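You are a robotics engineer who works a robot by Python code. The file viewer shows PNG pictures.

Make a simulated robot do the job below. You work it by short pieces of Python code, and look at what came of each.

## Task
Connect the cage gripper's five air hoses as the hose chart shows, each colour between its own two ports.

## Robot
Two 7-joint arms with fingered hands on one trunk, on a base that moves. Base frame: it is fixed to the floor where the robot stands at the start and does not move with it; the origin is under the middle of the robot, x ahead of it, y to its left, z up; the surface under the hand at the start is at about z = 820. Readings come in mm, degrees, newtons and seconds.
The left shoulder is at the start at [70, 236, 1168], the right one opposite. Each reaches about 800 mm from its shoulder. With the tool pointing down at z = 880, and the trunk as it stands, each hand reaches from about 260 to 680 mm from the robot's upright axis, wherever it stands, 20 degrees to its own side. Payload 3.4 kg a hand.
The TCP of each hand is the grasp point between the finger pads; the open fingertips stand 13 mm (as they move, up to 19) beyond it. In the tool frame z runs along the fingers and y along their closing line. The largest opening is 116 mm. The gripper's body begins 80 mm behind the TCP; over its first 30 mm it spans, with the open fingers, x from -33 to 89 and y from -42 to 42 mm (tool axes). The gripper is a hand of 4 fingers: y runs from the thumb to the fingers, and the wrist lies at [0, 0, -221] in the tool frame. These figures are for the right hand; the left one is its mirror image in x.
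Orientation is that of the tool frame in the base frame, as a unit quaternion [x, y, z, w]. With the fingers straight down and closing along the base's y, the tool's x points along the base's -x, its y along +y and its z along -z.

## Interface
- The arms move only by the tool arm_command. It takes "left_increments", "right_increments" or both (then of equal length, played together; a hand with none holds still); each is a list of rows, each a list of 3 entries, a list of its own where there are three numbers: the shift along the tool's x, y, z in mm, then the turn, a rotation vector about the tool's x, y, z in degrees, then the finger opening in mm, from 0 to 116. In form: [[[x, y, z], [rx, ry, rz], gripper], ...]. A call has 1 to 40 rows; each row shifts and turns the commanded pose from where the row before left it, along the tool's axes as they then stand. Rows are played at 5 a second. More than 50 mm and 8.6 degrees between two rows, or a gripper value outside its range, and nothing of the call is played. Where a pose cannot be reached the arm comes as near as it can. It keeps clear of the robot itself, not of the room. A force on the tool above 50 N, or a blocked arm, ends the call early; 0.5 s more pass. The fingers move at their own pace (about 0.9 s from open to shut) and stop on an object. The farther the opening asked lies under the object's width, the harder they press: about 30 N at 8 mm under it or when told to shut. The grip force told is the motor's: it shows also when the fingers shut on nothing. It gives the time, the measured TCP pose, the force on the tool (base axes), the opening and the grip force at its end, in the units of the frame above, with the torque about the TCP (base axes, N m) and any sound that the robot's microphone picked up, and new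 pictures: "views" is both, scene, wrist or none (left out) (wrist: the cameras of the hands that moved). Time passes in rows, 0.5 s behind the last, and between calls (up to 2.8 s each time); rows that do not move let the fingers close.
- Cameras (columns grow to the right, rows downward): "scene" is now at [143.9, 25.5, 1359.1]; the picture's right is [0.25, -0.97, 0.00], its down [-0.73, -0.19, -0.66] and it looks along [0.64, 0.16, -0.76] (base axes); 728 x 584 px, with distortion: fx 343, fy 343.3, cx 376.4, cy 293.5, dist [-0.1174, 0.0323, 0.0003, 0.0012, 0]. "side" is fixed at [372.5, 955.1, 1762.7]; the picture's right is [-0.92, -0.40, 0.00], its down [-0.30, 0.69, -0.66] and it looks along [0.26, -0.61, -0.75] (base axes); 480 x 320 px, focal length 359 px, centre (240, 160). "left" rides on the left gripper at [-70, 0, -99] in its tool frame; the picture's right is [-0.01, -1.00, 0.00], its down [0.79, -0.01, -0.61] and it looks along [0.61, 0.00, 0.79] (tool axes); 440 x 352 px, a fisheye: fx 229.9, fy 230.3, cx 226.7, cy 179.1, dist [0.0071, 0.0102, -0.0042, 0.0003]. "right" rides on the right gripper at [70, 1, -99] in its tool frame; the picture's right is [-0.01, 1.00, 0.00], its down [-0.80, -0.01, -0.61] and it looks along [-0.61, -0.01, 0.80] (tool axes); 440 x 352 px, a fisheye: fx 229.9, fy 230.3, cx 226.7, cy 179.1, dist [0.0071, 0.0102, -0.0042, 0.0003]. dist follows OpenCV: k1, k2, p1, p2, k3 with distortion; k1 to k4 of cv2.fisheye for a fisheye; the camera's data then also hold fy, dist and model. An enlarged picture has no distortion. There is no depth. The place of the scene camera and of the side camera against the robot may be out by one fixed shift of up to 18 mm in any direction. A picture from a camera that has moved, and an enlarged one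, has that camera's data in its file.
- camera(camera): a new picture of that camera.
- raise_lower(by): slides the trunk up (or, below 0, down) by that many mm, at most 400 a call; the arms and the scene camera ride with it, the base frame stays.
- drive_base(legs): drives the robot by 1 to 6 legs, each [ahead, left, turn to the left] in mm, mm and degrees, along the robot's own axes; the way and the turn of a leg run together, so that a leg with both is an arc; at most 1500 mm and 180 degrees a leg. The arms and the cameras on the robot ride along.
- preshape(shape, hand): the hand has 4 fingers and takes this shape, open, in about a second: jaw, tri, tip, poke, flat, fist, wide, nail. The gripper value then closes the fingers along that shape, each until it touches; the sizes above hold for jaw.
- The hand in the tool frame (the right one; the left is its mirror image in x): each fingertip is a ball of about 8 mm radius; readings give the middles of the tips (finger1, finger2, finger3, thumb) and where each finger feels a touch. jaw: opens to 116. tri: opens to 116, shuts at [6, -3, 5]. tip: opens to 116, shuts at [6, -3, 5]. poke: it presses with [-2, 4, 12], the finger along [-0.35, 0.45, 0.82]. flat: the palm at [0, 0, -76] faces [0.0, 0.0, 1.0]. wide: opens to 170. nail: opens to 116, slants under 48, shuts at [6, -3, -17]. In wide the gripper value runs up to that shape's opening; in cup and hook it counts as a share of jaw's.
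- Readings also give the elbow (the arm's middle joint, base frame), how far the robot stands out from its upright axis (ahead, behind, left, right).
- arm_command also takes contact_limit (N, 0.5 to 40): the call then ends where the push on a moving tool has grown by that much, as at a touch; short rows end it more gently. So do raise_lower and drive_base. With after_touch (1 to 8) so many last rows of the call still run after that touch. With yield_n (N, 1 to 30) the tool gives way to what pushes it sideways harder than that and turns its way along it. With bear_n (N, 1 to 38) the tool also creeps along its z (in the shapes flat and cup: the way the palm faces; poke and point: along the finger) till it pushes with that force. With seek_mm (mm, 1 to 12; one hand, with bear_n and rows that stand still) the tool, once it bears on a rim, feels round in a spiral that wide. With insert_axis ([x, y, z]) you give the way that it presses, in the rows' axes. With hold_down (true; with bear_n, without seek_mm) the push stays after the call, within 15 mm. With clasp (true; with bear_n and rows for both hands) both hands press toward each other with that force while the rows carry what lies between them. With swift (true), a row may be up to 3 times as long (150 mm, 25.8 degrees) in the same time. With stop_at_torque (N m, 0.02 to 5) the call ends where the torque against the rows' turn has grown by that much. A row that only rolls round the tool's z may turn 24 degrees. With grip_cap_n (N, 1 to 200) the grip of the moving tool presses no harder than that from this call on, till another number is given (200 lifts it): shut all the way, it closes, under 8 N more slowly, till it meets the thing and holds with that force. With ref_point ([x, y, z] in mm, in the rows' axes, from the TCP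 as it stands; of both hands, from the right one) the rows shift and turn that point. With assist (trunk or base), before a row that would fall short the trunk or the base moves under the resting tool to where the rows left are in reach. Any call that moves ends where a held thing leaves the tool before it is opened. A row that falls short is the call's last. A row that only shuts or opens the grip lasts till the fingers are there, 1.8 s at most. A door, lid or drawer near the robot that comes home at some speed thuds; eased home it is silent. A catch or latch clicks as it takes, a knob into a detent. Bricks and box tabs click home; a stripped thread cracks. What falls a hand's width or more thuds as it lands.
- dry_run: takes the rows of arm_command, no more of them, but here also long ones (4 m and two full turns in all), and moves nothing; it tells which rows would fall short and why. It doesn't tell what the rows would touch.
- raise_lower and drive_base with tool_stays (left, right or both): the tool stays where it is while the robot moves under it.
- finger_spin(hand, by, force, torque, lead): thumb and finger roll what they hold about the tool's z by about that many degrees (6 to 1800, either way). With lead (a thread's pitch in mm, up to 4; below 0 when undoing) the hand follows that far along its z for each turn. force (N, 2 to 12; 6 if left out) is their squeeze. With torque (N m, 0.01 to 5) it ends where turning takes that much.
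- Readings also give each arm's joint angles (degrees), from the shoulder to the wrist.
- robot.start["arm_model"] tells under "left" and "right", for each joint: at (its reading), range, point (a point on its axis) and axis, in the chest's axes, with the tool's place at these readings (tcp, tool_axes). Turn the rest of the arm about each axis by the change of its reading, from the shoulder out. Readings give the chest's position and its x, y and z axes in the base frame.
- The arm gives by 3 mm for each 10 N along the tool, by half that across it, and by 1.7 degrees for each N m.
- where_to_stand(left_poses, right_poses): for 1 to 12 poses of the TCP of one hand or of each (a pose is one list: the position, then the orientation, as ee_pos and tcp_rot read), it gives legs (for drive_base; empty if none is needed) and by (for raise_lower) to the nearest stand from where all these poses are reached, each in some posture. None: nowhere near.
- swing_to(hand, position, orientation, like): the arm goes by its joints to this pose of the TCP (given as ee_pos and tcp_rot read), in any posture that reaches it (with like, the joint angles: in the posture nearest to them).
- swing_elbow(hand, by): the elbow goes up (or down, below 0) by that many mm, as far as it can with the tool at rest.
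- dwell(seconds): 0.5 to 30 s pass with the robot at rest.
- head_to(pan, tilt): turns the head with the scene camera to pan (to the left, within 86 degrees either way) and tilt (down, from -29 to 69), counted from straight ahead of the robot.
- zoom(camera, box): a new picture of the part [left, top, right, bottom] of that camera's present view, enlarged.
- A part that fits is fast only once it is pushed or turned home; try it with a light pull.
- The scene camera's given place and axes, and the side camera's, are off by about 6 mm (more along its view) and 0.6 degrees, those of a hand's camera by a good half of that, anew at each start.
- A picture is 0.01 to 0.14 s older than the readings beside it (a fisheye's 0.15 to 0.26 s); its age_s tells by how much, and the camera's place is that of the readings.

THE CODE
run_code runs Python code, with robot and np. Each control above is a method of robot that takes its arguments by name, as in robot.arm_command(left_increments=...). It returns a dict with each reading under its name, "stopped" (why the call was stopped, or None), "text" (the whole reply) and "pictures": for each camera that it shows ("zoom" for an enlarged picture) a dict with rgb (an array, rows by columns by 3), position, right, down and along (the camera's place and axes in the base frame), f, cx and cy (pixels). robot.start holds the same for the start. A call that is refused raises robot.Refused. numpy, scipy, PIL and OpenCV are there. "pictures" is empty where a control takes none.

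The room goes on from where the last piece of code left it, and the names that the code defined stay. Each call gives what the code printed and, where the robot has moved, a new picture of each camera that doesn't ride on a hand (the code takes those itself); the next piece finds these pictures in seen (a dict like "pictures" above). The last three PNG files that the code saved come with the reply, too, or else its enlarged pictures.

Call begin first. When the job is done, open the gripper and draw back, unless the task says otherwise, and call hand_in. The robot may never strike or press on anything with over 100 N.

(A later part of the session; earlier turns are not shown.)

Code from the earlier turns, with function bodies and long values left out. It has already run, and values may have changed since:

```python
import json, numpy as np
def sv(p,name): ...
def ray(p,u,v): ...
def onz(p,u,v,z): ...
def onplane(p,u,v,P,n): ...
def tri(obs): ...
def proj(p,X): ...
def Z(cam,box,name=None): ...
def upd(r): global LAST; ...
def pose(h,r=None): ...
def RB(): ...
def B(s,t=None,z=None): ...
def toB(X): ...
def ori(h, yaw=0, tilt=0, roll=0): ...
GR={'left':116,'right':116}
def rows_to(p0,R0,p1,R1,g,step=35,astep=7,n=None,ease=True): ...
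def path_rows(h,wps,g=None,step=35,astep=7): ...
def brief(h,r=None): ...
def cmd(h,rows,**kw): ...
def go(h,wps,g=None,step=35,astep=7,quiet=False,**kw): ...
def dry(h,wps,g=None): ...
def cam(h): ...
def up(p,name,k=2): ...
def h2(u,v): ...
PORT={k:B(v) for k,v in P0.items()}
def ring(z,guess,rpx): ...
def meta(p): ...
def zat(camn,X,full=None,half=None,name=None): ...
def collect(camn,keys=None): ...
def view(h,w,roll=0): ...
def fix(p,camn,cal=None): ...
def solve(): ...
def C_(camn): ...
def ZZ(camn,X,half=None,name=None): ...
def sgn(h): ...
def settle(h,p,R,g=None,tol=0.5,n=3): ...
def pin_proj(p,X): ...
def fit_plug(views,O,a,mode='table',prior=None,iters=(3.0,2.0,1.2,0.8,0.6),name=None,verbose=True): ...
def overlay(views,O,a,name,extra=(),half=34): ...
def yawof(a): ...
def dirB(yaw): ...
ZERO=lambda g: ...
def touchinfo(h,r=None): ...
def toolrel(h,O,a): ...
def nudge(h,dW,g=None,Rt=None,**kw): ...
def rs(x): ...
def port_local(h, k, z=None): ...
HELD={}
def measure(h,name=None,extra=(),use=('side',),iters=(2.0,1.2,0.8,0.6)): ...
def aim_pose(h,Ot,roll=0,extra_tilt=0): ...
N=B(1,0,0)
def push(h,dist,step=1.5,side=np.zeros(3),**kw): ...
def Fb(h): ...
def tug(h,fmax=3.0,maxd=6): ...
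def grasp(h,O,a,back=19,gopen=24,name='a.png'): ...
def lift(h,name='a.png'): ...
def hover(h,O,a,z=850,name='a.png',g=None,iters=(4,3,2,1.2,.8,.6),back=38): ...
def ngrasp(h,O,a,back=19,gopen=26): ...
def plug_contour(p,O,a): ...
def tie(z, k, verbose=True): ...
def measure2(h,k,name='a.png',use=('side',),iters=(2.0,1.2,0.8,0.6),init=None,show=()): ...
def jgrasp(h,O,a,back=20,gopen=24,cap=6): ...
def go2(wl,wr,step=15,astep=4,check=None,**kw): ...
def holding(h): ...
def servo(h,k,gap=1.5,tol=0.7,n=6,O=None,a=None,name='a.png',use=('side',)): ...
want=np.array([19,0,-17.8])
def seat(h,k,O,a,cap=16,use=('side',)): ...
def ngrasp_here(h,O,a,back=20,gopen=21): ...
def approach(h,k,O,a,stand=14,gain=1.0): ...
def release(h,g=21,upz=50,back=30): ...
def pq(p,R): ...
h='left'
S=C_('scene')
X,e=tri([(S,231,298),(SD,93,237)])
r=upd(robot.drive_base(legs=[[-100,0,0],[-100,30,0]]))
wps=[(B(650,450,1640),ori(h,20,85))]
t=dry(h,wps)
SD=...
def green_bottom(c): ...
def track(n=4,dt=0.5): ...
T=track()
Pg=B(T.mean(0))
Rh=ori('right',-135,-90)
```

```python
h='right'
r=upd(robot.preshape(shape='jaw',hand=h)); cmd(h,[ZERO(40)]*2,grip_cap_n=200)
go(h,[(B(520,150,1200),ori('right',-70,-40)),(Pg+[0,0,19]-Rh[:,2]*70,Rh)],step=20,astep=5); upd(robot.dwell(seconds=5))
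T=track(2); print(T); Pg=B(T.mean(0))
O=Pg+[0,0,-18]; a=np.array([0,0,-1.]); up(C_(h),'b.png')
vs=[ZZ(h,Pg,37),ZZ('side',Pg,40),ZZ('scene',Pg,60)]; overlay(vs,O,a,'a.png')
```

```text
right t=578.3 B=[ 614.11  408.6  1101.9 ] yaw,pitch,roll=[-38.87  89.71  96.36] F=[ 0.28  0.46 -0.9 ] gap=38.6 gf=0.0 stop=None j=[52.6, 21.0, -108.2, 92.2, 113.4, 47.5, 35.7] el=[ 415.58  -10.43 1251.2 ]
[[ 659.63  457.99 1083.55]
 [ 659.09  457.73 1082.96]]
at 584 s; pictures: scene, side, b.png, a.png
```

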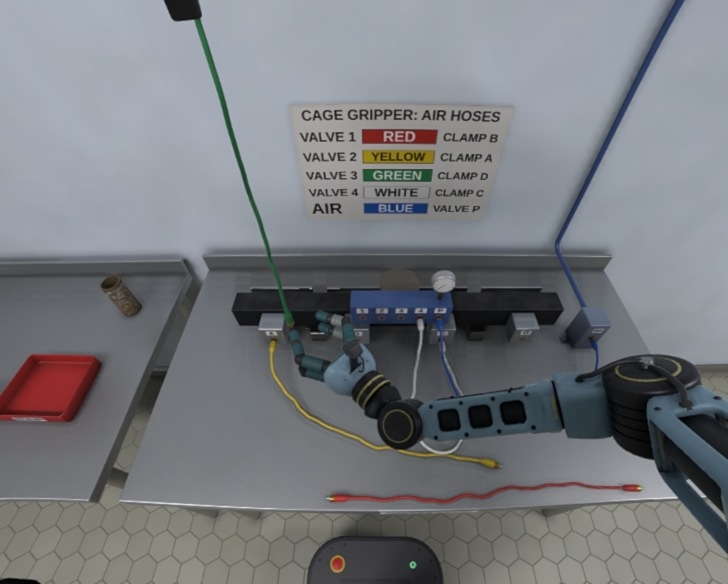

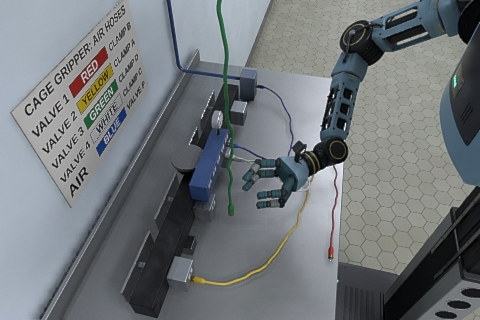

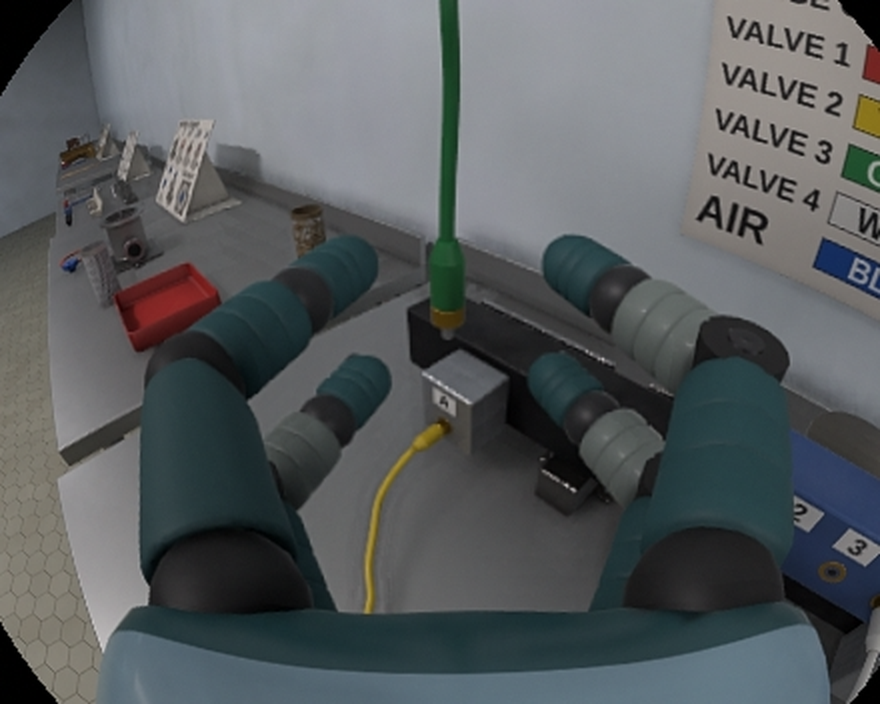

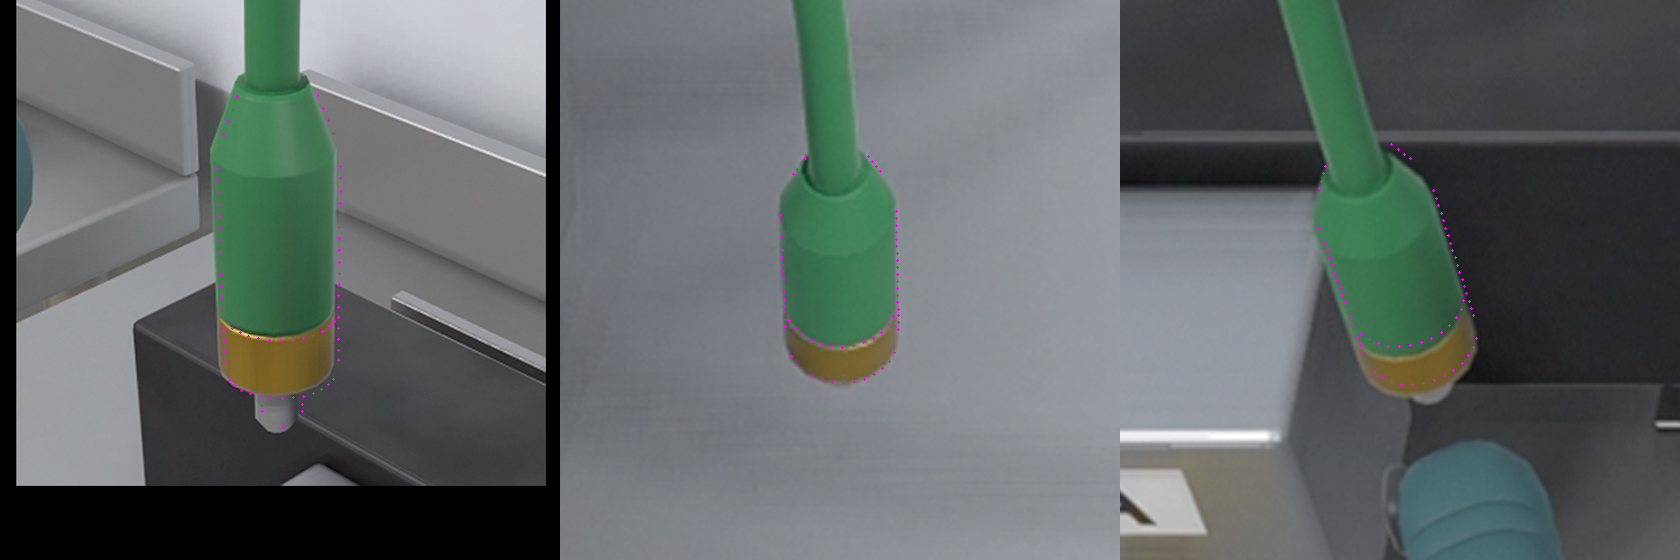

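```python
def air_fit(h,O,a,name='a.png',use=('side',)):
    vs=[ZZ(h,O-12*a,40)]+[ZZ(c,O-12*a,40 if c=='side' else 60) for c in use]
    O1,a1=fit_plug(vs,O,a,mode='free',iters=(3,2,1.2,.8,.6),name=name,verbose=True)
    O2,a2=fit_plug(vs[:1],O1,a1,mode='free',iters=(1.2,.8,.6),verbose=False)
    print('  joint',toolrel(h,O1,a1),' single',toolrel(h,O2,a2)); return O1,a1,O2
O,a,_=air_fit(h,O,a)
want=np.array([-40,0,4.5])
go(h,[(O-Rh@want,Rh)],step=6,quiet=True); upd(robot.dwell(seconds=3))
for i in range(3):
    O,a,O2=air_fit(h,O,a); p,R=pose(h); e=R.T@((O+O2)/2-p)-want; print(e)
    if abs(e[2])<0.8 and abs(e[0])<1.5 and abs(e[1])<2: break
    nudge(h,R@e*0.7); upd(robot.dwell(seconds=2))
up(C_(h),'b.png')
```

```text
code20:40: RuntimeWarning: invalid value encountered in divide
  b1=np.cross([0,0,1.],a); b1/=np.linalg.norm(b1); b2=np.cross(a,b1)
Traceback (most recent call last):
  File "code92", line 6, in <module>
    O,a,_=air_fit(h,O,a)
          ~~~~~~~^^^^^^^
  File "code92", line 3, in air_fit
    O1,a1=fit_plug(vs,O,a,mode='free',iters=(3,2,1.2,.8,.6),name=name,verbose=True)
          ~~~~~~~~^^^^^^^^^^^^^^^^^^^^^^^^^^^^^^^^^^^^^^^^^^^^^^^^^^^^^^^^^^^^^^^^^
  File "code20", line 57, in fit_plug
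    s=least_squares(res,np.zeros(5),loss=loss,f_scale=max(1,w*1.5))
ValueError: Residuals are not finite in the initial point.
at 584 s; pictures: 1061_zoom.png, 1063_zoom.png
```

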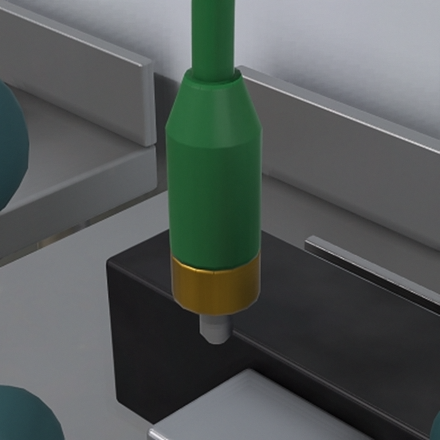

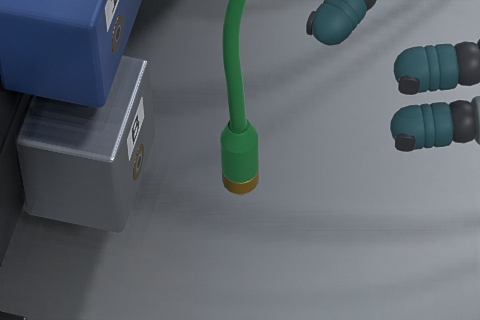

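```python
a=np.array([0.01,0,-1.]); a/=np.linalg.norm(a)
O,a,_=air_fit(h,O,a)
want=np.array([-40,0,4.5])
go(h,[(O-Rh@want,Rh)],step=6,quiet=True); upd(robot.dwell(seconds=3))
for i in range(3):
    O,a,O2=air_fit(h,O,a); p,R=pose(h); e=R.T@((O+O2)/2-p)-want; print(e)
    if abs(e[2])<0.8 and abs(e[0])<1.5 and abs(e[1])<2: break
    nudge(h,R@e*0.7); upd(robot.dwell(seconds=2))
up(C_(h),'b.png')
```

```text
fit n 142 inliers 105 per view [61, 44]
  joint (array([-36.29,  -3.6 ,  67.  ]), array([-1.  ,  0.01, -0.02]))  single (array([-37.03,  -4.21,  68.07]), array([-1.  , -0.01, -0.02]))
  fit n 126 inliers 100 per view [63, 37]
  joint (array([-38.05,  -1.38,   5.3 ]), array([-1.  ,  0.01, -0.02]))  single (array([-36.82,  -1.47,   4.68]), array([-1.  , -0.  ,  0.06]))
[ 2.57 -1.43  0.49]
  fit n 131 inliers 94 per view [65, 29]
  joint (array([-40.84,  -1.84,   5.6 ]), array([-1.  , -0.01, -0.  ]))  single (array([-39.3 ,  -1.91,   4.7 ]), array([-1.  , -0.01,  0.06]))
[-0.07 -1.87  0.65]
at 594 s; pictures: scene, side, a.png, b.png
```

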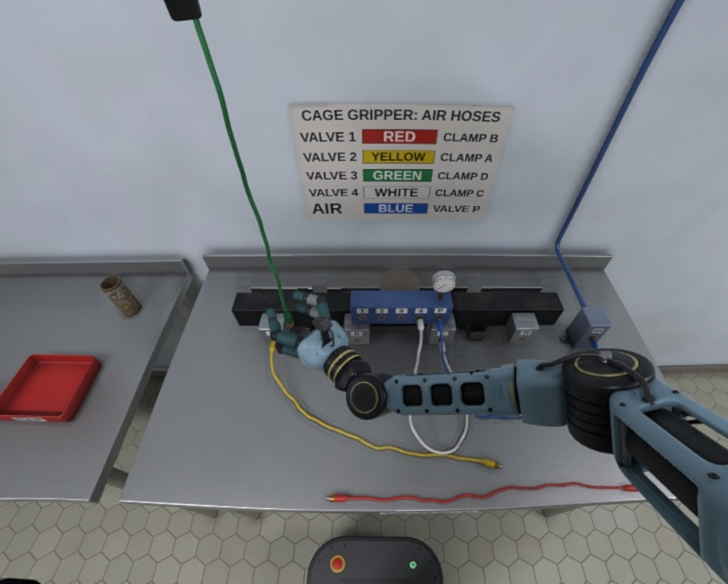

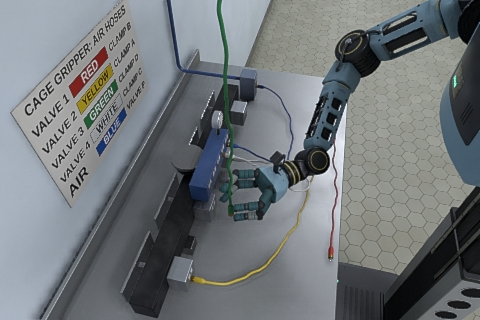

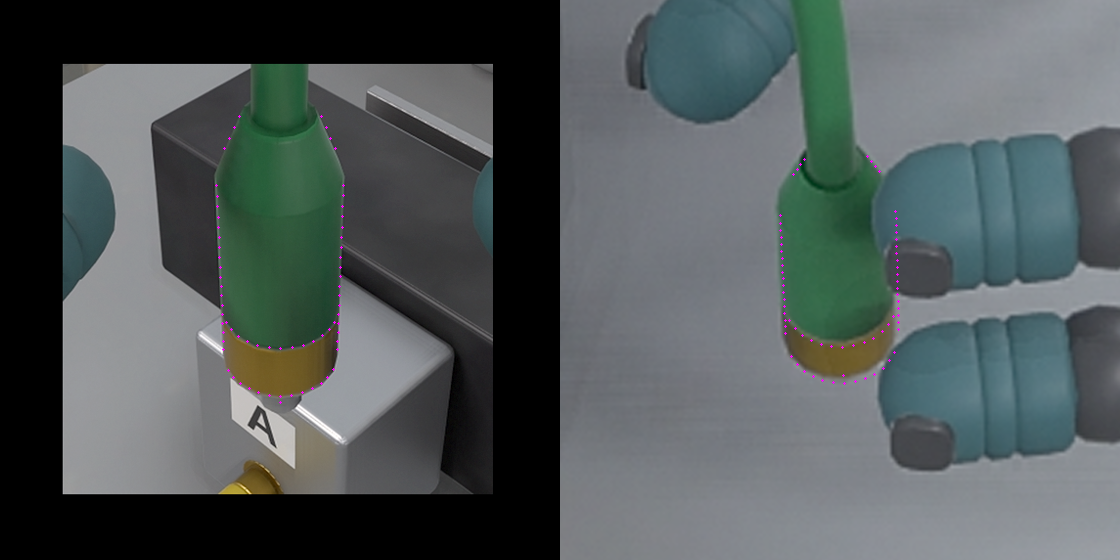

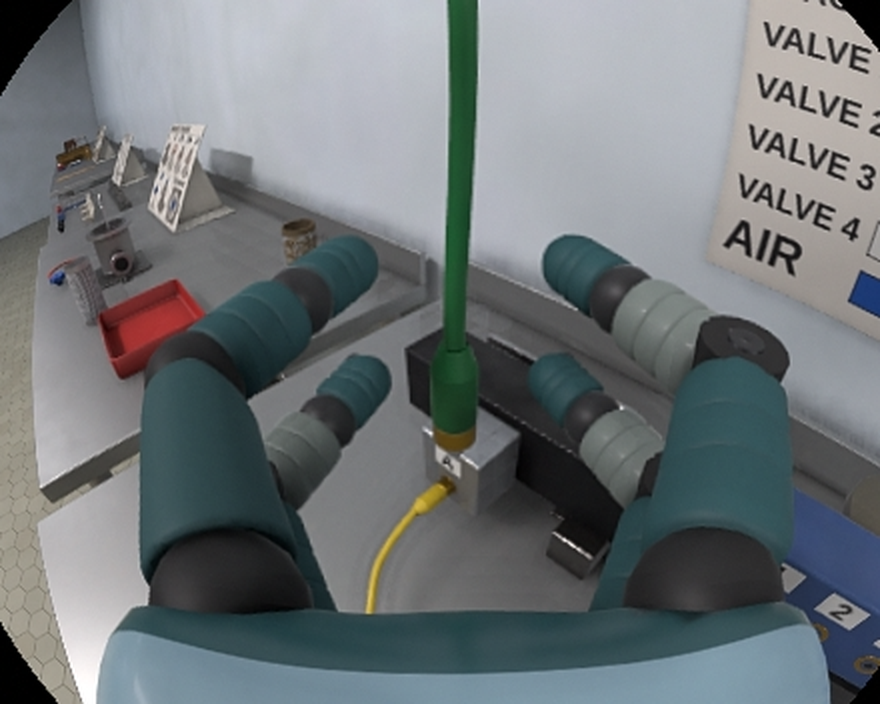

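```python
r=cmd(h,[ZERO(24)]*2); r=cmd(h,[ZERO(0)]*10,grip_cap_n=6); print(r[h+'_grasp_force'],touchinfo(h))
r=cmd(h,[ZERO(0)]*4,grip_cap_n=10); print(r[h+'_grasp_force'],touchinfo(h),Fb(h))
O,a,O2=air_fit(h,O,a); HELD[h]=toolrel(h,O,a); up(C_(h),'b.png')
```

```text
5.6 tips [[18.1, 10.1, 5.9], [-19.1, 12.0, 5.0], [-18.6, -12.9, 3.6], [17.8, -9.1, 5.4]] touch [None, [-17.8, 5.7, 4.8], [-19.0, -7.5, 3.4], None]
10.0 tips [[19.4, 9.7, 5.2], [-19.1, 12.0, 5.0], [-18.6, -12.9, 3.6], [17.8, -9.1, 5.4]] touch [None, [-17.9, 5.6, 5.5], [-18.5, -8.0, 3.5], None] [0.08 0.32 0.37]
  fit n 96 inliers 82 per view [55, 27]
  joint (array([-40.68,  -1.16,   2.59]), array([-0.99, -0.02, -0.12]))  single (array([-40.12,  -1.16,   2.4 ]), array([-1.  , -0.02, -0.09]))
at 599 s; pictures: scene, side, a.png, b.png
```

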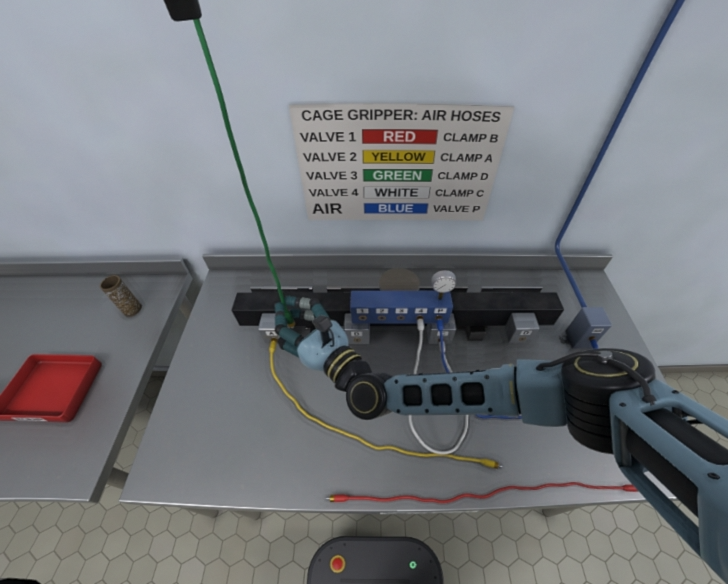

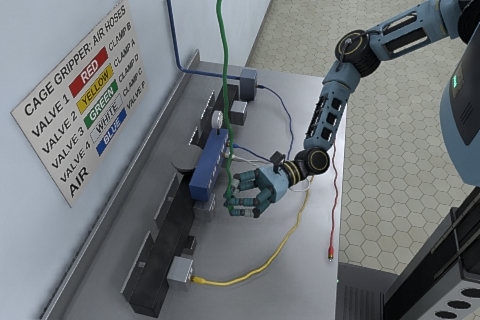

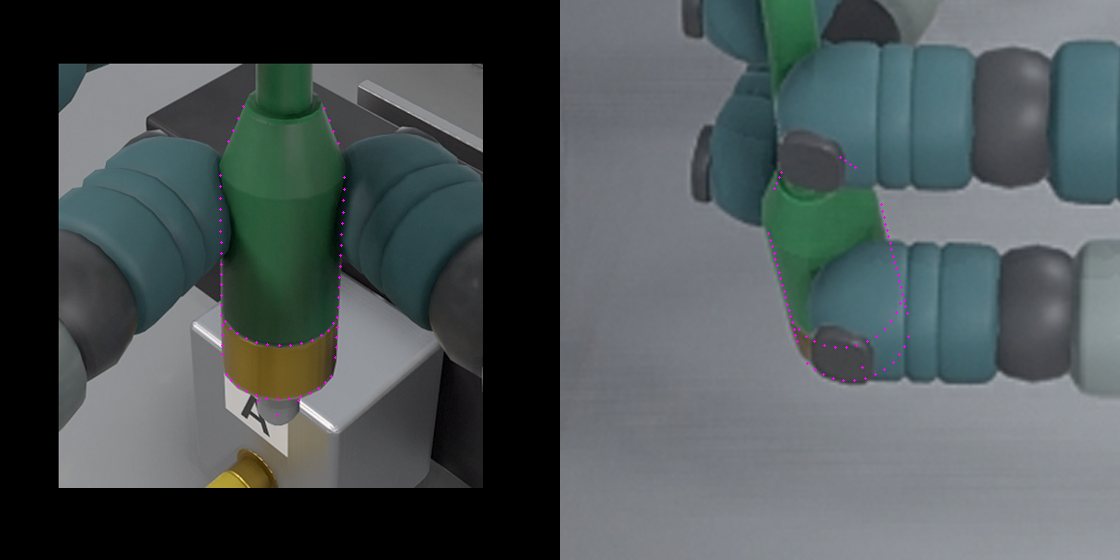

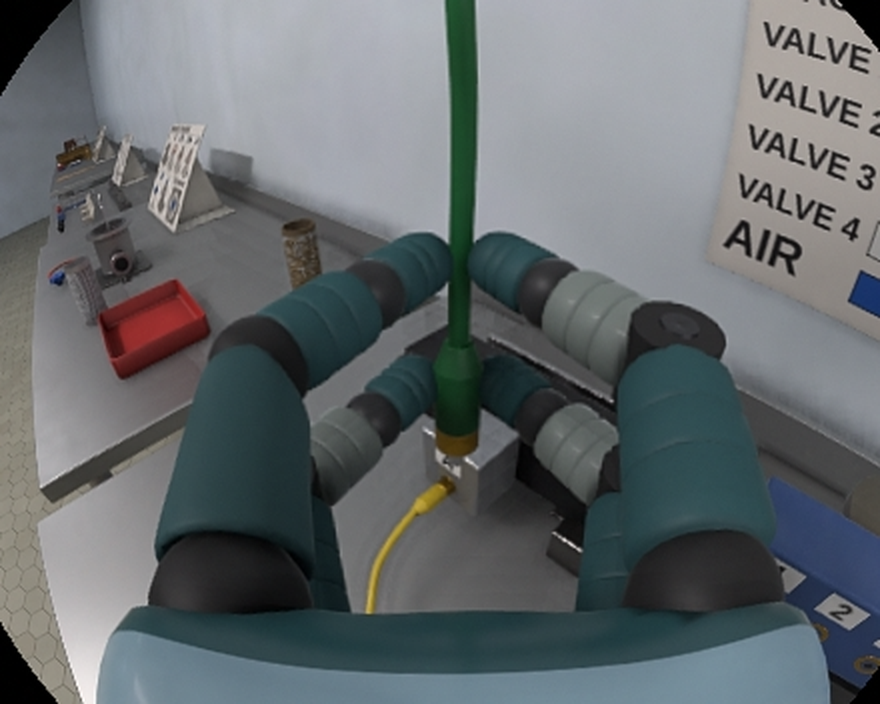

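```python
def go2(wl,wr,step=15,astep=4,check=None,**kw):
    (pl,Rl),(pr,Rr)=pose('left'),pose('right'); L=[];Rw=[]
    for (p1,R1),(p2,R2) in zip(wl,wr):
        n=max(len(rows_to(pl,Rl,p1,R1,0,step,astep)),len(rows_to(pr,Rr,p2,R2,0,step,astep)))
        L+=rows_to(pl,Rl,p1,R1,GR['left'],n=n); Rw+=rows_to(pr,Rr,p2,R2,GR['right'],n=n); pl,Rl,pr,Rr=p1,R1,p2,R2
        dd=np.linalg.norm((p1+R1@[-19,0,5])-(p2+R2@[19,0,5])); print('  span',round(dd))
        if check: assert dd<check
    for hh,w in(('left',wl),('right',wr)):
        t=dry(hh,w); assert 'every row' in t,t
    for i in range(0,len(L),40):
        r=upd(robot.arm_command(left_increments=L[i:i+40],right_increments=Rw[i:i+40],**kw))
        if r['stopped'] or r.get('heard') or 'out of reach' in r['text']: print(r['text'][-300:]); break
    print(brief('left')); print(brief('right'))
pr_,Rr_=pose('right')
go2([(B(650,460,1580),ori('left',25,80)),(B(630,510,1450),ori('left',45,60)),(B(600,480,1330),ori('left',70,30))],
    [(pr_,Rr_),(B(640,320,1140),ori('right',-105,-50)),(B(620,130,1200),ori('right',-70,-10))],check=470)
print(touchinfo('right'))
```

```text
span 435
  span 328
  span 340
left t=606.5 B=[ 600.5   479.59 1330.8 ] yaw,pitch,roll=[ 70.04 -29.97  -0.33] F=[-0.58 -0.41 -0.5 ] gap=0.0 gf=15.1 stop=None j=[130.3, 29.0, -115.8, 106.8, 101.9, -99.7, 47.3] el=[ 417.12  642.3  1572.5 ]
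right t=606.5 B=[ 623.82  130.7  1199.2 ] yaw,pitch,roll=[-69.62   9.96  -0.16] F=[ 0.3  -0.05 -0.2 ] gap=1.8 gf=10.1 stop=None j=[116.2, 41.2, -123.9, 97.7, 117.5, -68.3, 23.6] el=[ 414.09 -102.85 1501.5 ]
tips [[19.4, 9.7, 5.2], [-19.1, 12.0, 5.0], [-18.6, -12.9, 3.6], [18.3, -8.3, 5.2]] touch [None, [-18.2, 6.0, 5.1], [-19.0, -7.8, 3.6], None]
at 607 s; pictures: scene, side
```

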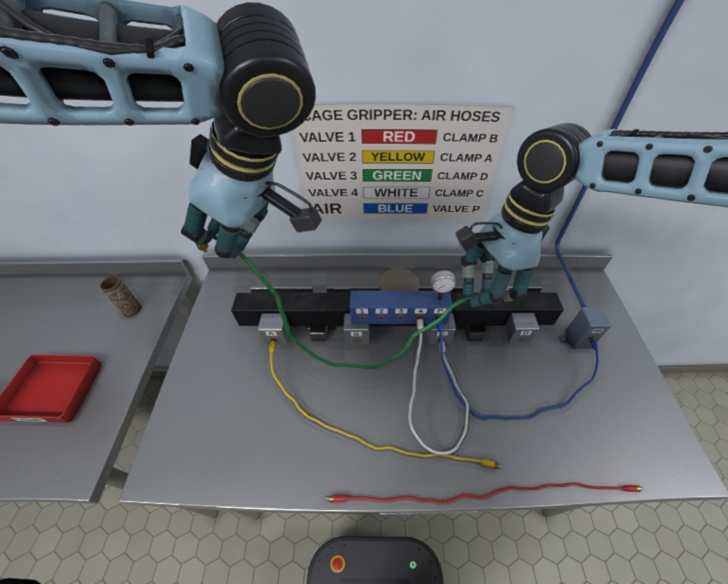

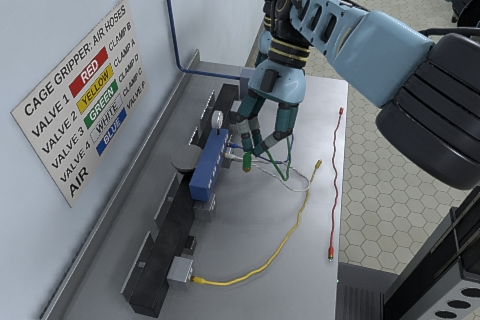

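```python
r=upd(robot.drive_base(legs=[[0,-170,0]])); print(r['stopped'],toB(r['chest position']))
r=upd(robot.raise_lower(by=-170)); print(r['stopped'],toB(r['chest position'])); print(brief('left')); print(brief('right'))
p1,R1=aim_pose(h,PORT['D']-N*42); print(toB(p1))
go2([(B(560,290,1110),ori('left',80,15)),(B(545,260,1050),ori('left',90,15))],[(B(640,-60,960),ori('right',-25,-8)),(p1,R1)],check=440)
upd(robot.dwell(seconds=0.6)); print(touchinfo(h))
O,a=measure2(h,'D',iters=(3,2,1.2,.8,.6)); up(C_(h),'b.png')
```

```text
None [ 144.83  128.53 1418.2 ]
None [ 144.99  130.64 1249.4 ]
left t=614.2 B=[ 599.24  312.83 1161.  ] yaw,pitch,roll=[ 70.22 -29.97  -0.38] F=[ 0.15  0.28 -0.4 ] gap=0.0 gf=14.8 stop=None j=[130.4, 28.9, -115.9, 106.8, 102.0, -99.6, 47.3] el=[ 413.6   473.09 1402.8 ]
right t=614.2 B=[ 620.36  -37.61 1029.4 ] yaw,pitch,roll=[-69.62   9.96  -0.16] F=[-0.3   0.05 -1.3 ] gap=1.8 gf=10.1 stop=None j=[116.1, 41.2, -123.8, 97.5, 117.5, -68.3, 23.6] el=[ 412.72 -269.09 1332.4 ]
[660.36 -74.49 880.9 ]
  span 361
  span 369
left t=618.9 B=[ 542.4   259.29 1048.6 ] yaw,pitch,roll=[ 89.88 -15.07  -0.23] F=[-0.61  0.   -0.7 ] gap=0.0 gf=15.4 stop=None j=[119.8, 28.6, -117.6, 113.5, 106.1, -84.1, 76.3] el=[ 438.35  474.16 1361.1 ]
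right t=618.9 B=[660.23 -75.01 880.7 ] yaw,pitch,roll=[1.27 7.14 0.01] F=[ 0.48  0.42 -1.6 ] gap=1.8 gf=9.8 stop=None j=[93.0, 29.5, -123.0, 73.1, 107.5, -66.5, -54.3] el=[ 459.89 -222.09 1243.7 ]
tips [[19.4, 9.7, 5.2], [-19.1, 12.0, 5.0], [-18.6, -12.9, 3.6], [18.3, -8.3, 5.2]] touch [None, [-17.8, 6.1, 4.8], [-19.1, -8.0, 5.1], None]
  ring offset [-0.22 -0.69] inl 54 of 54
  fit n 112 inliers 70 per view [47, 23]
  held (array([-41.52,  -1.45,   4.56]), array([-1.  , -0.03, -0.08])) a [ 1.   -0.01 -0.05] tip-port [-32.48  -0.6   -2.14]
at 620 s; pictures: scene, side, a.png, b.png
```

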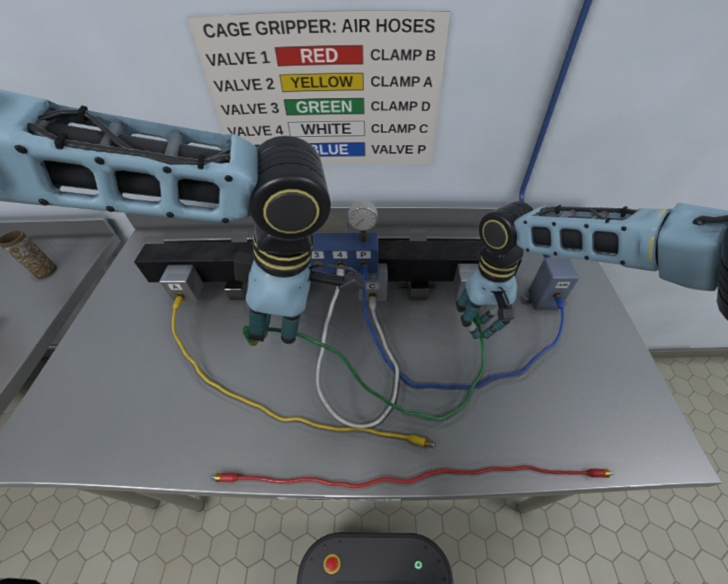

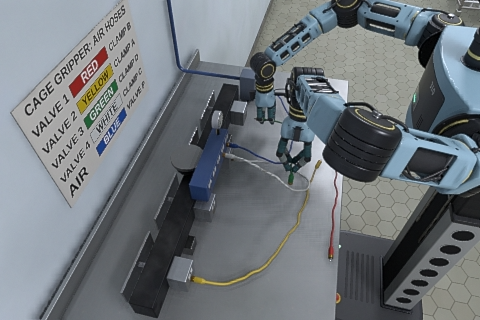

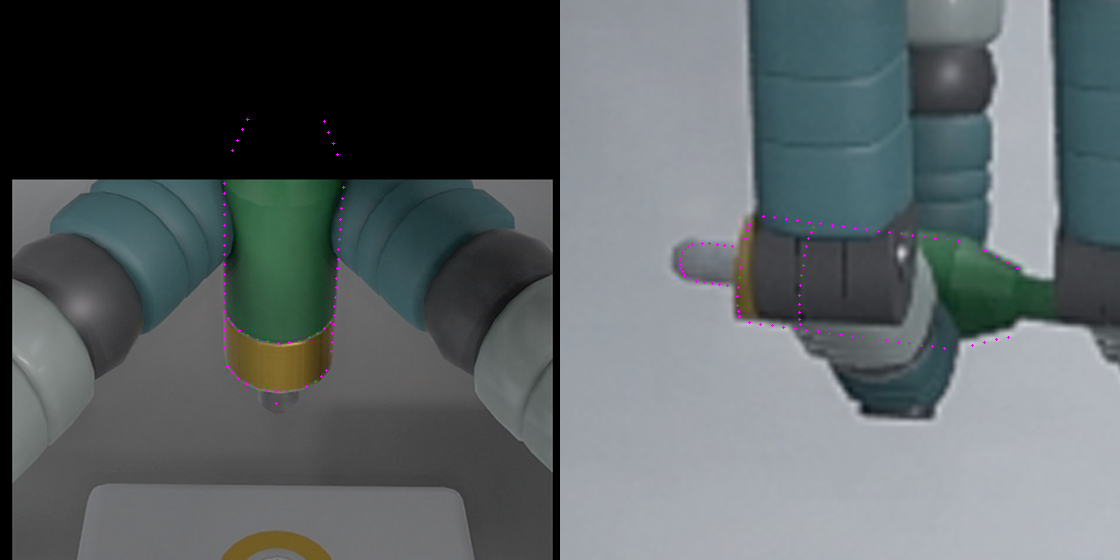

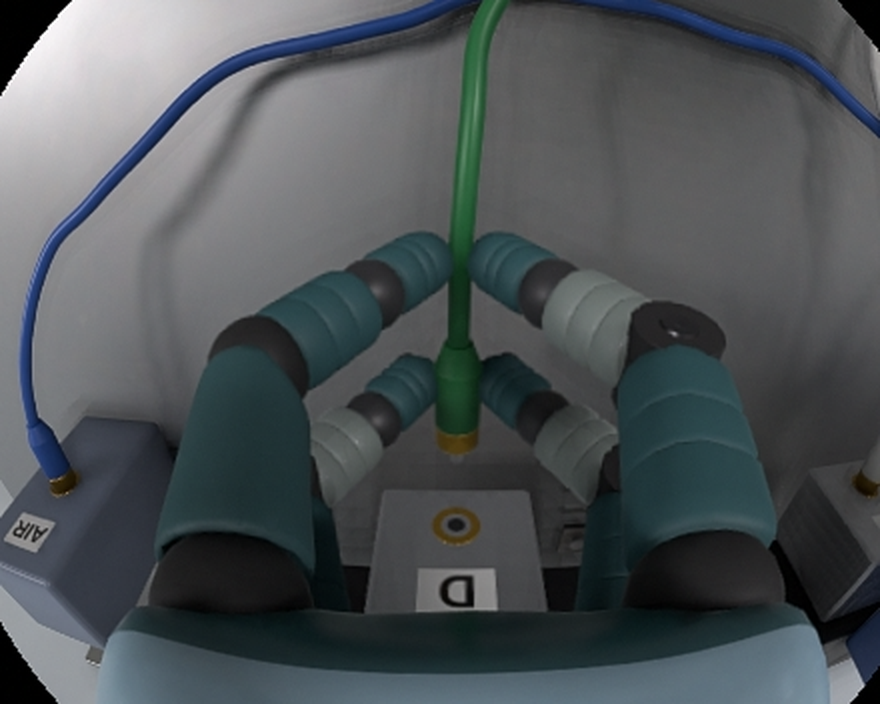

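```python
approach(h,'D',O,a,gain=0.8,stand=15)
O,a,ok=servo(h,'D'); print(ok,touchinfo(h))
```

```text
stop: None
right t=624.5 B=[686.06 -74.75 879.1 ] yaw,pitch,roll=[1.49 4.84 0.02] F=[-0.16 -0.32 -0.33] gap=1.8 gf=9.7 stop=None j=[91.2, 26. tips [[19.4, 9.7, 5.2], [-19.1, 12.0, 5.0], [-18.6, -12.9, 3.6], [18.3, -8.3, 5.2]] touch [None, [-18.3, 5.9, 5.1], [-19.1, -7.8, 5.5], None]
  ring offset [-0.43  0.27] inl 51 of 51
  fit n 113 inliers 67 per view [36, 31]
  held (array([-41.16,  -1.82,   3.18]), array([-1.  , -0.03, -0.08])) a [ 1.   -0.   -0.01] tip-port [-6.6  -0.26 -1.28]
  ring offset [ 0.15 -0.65] inl 43 of 43
  fit n 123 inliers 74 per view [42, 32]
  held (array([-41.78,  -0.55,   5.3 ]), array([-1.  , -0.01, -0.09])) a [1.   0.01 0.01] tip-port [-1.57  0.89  0.43]
  ring offset [ 0.4  -1.91] inl 40 of 40
  fit n 118 inliers 69 per view [41, 28]
  held (array([-40.47,  -0.04,   6.44]), array([-1.  , -0.02, -0.09])) a [1.   0.01 0.  ] tip-port [-1.7  -0.27  0.49]
True tips [[19.4, 9.7, 5.2], [-19.1, 12.0, 5.0], [-18.6, -12.9, 3.6], [18.3, -8.3, 5.2]] touch [None, [-18.2, 6.2, 4.6], [-19.1, -8.2, 5.6], None]
at 627 s; pictures: scene, side, a.png
```

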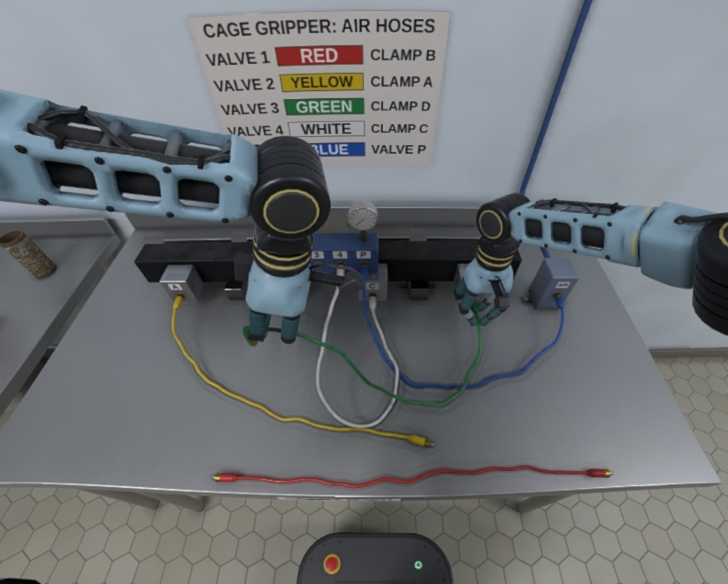

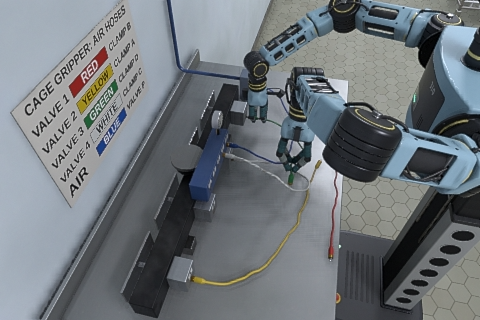

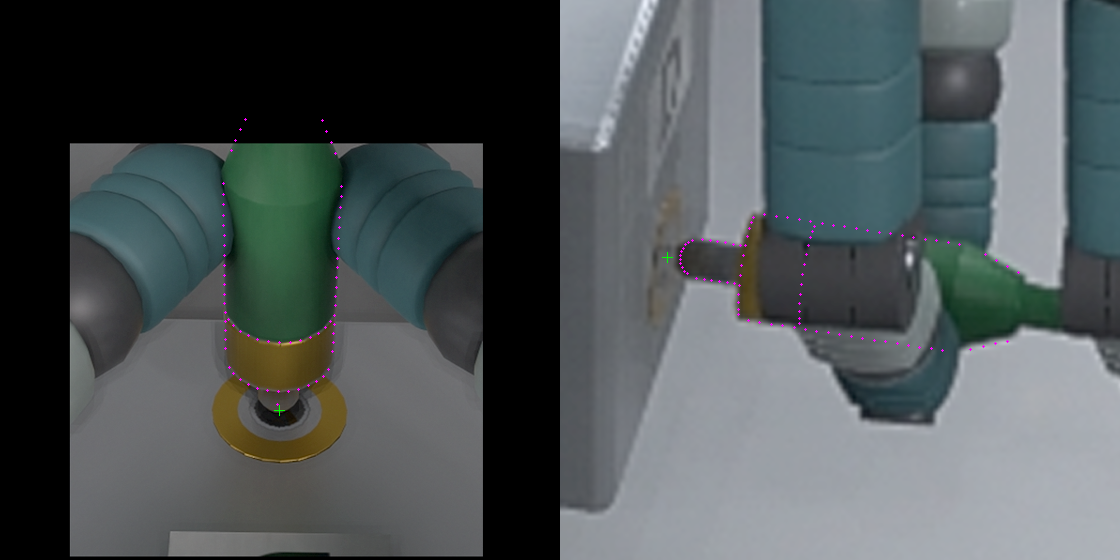

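```python
res=seat(h,'D',O,a,cap=18); print(res)
upd(robot.dwell(seconds=0.5)); print(Fb(h))
O,a=measure2(h,'D')
if res=='snap':
    print(tug(h,fmax=2.0,maxd=9)); release(h,g=26,upz=70); cmd(h,[ZERO(30)],grip_cap_n=200)
    go(h,[(B(590,-200,1030),ori(h,-20))]); sv(Z('side',[205,85,285,140]),'c.png')
```

```text
O now [734.55 -74.97 871.77] F [-0.56 -0.31  0.6 ] stop stopped in row 6 (right hand): the force on the tool changed by as muc
  depth 1.4131005943592074 18.1 tips [[18.8, 9.0, 4.6], [-19.0, 11.1, 3.9], [-18.4, -11.6, 4.1], [18.3, -8.3, 5.2]] touch [None, [-18.9, 6.6, 3.9], [-19.5, -7.9, 4.1], None]
  not in
False
[-0.71  0.59 -0.35]
  ring offset [-0.01  0.57] inl 42 of 52
  fit n 114 inliers 63 per view [45, 18]
  held (array([-41.07,  -0.4 ,   4.04]), array([-1.  , -0.01, -0.01])) a [ 1.    0.01 -0.07] tip-port [ 1.89 -0.34 -0.22]
at 631 s; pictures: scene, side, a.png
```

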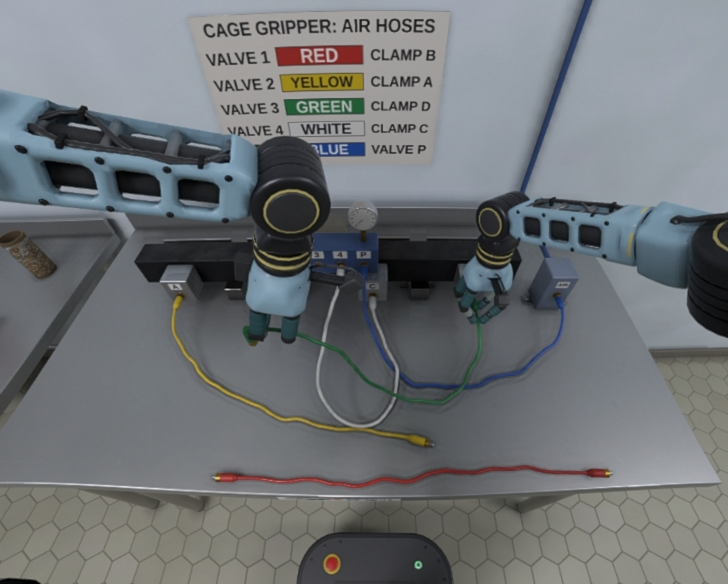

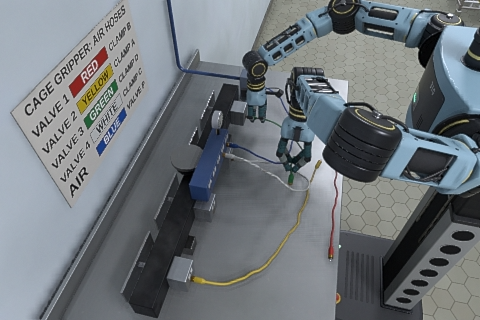

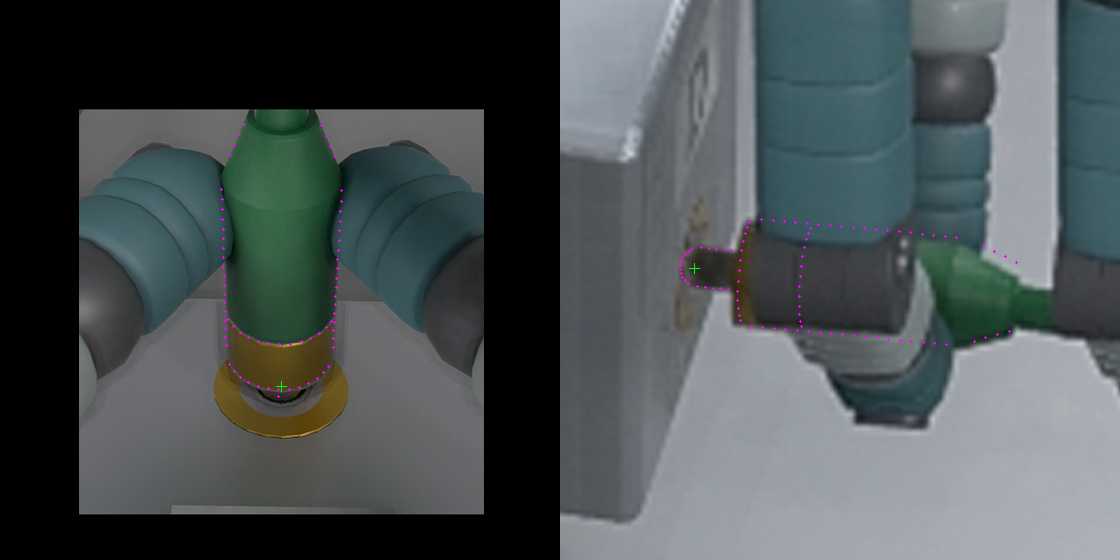

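```python
def home(h,dist=12,cap=18,lim=14):
    cmd(h,[ZERO(0)]*3,grip_cap_n=cap); r=push(h,dist,step=1.0,contact_limit=lim); res=r.get('heard')
    upd(robot.dwell(seconds=0.5)); print('  ',res,Fb(h),touchinfo(h)); return res
res=home(h)
O,a=measure2(h,'D')
if res=='snap':
    print(tug(h,fmax=2.0,maxd=9)); release(h,g=26,upz=70); cmd(h,[ZERO(30)],grip_cap_n=200)
    go(h,[(B(590,-200,1030),ori(h,-20))]); sv(Z('side',[205,85,285,140]),'c.png')
```

```text
!! heard: snap
  O now [742.43 -74.56 873.56] F [-11.8    0.43  -0.1 ] stop 
   snap [-13.27   0.04   0.4 ] tips [[19.2, 9.1, 4.7], [-19.8, 10.7, 4.9], [-18.5, -12.0, 4.0], [18.9, -9.1, 5.4]] touch [None, [-17.3, 5.6, 5.1], [-18.8, -8.1, 3.9], None]
  ring offset [ 0.34 -2.79] inl 30 of 31
  fit n 102 inliers 71 per view [46, 25]
  held (array([-41.43,  -0.36,   5.45]), array([-0.99, -0.01, -0.16])) a [1.   0.02 0.07] tip-port [9.22 0.23 2.04]
  tug [(1.0, -11.1, 701.8), (2.0, -9.5, 701.7), (3.0, -7.1, 701.6), (4.0, -4.3, 701.4), (4.5, -3.8, 701.4), (5.0, -2.1, 702.2), (5.5, -2.7, 702.2), (6.0, 0.4, 701.9), (6.5, 2.3, 701.9)]
True
   tips [[19.5, 21.1, 3.8], [-19.1, 22.3, 4.5], [-18.9, -20.8, 4.7], [18.8, -21.1, 4.2]] touch None
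right t=647.6 B=[665.39 -76.83 951.7 ] yaw,pitch,roll=[ 1.48  4.85 -0.09] F=[0.02 0.1  0.6 ] gap=26.9 gf=0.0 stop=None j=[101.4, 34.4, -120.0, 81.1, 106.8, -72.3, -51.5] el=[ 443.11 -243.22 1278.2 ]
right t=649.8 B=[ 588.91 -199.92 1031.2 ] yaw,pitch,roll=[-19.87  -0.23   0.02] F=[ 0.13  0.18 -0.2 ] gap=30.7 gf=0.1 stop=None j=[120.1, 67.5, -123.8, 107.5, 98.9, -81.2, -34.7] el=[ 324.64 -348.64 1293.2 ]
at 650 s; pictures: scene, side, a.png, c.png
```

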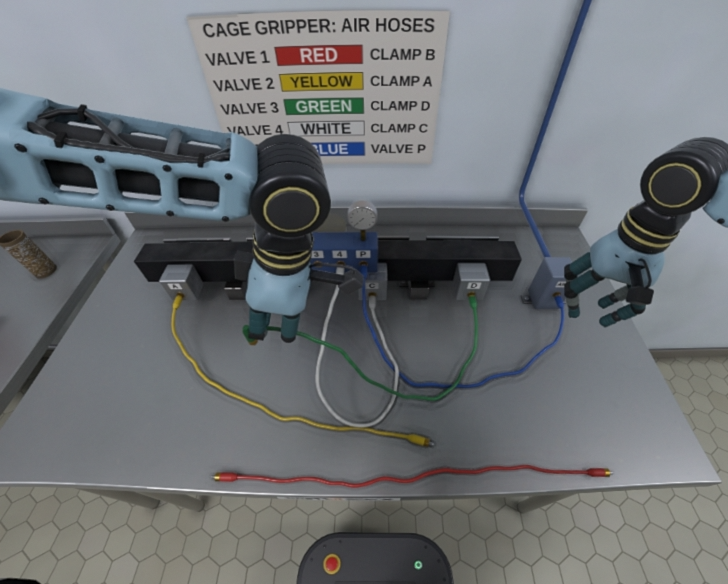

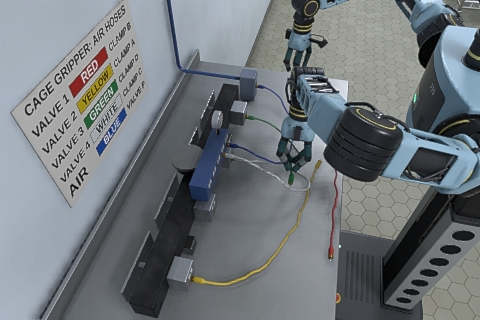

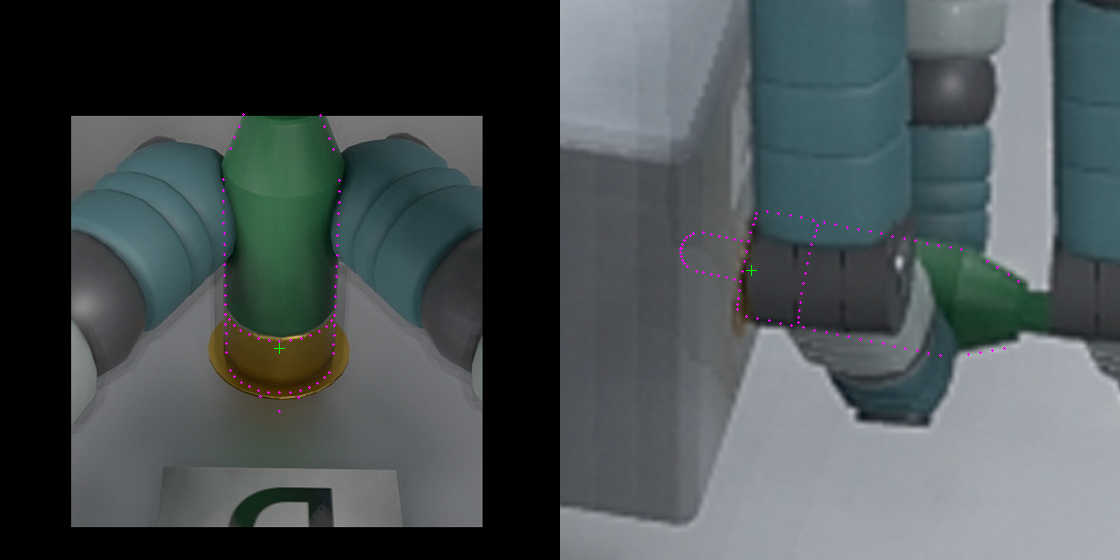

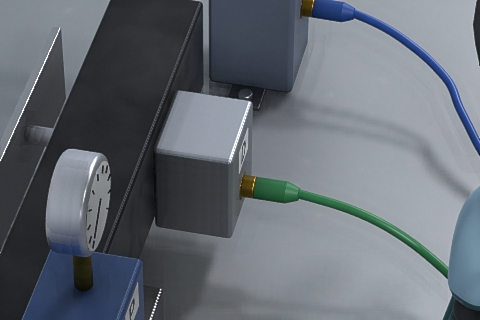

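```python
h='left'
wps=[(B(580,330,980),ori(h,88,5)),(B(610,385,900),ori(h,85,0))]
t=dry(h,wps+[(B(605,340,845),ori(h,85,0))]); assert 'every row' in t,t
go(h,wps,step=10,astep=3,contact_limit=3); upd(robot.dwell(seconds=2)); up(C_(h),'a.png'); sv(Z('side',[215,120,355,290]),'c.png'); sv(ZZ('scene',B(610,420,860),70),'b.png')
```

```text
left t=659.2 B=[609.52 384.02 899.4 ] yaw,pitch,roll=[85.05 -0.1   0.4 ] F=[ 0.1  -0.02  0.1 ] gap=0.0 gf=14.8 stop=None j=[100.9, 51.1, -125.7, 100.8, 92.0, -62.3, 42.5] el=[ 406.36  563.68 1263.4 ]
at 661 s; pictures: scene, side, a.png, c.png, b.png
```

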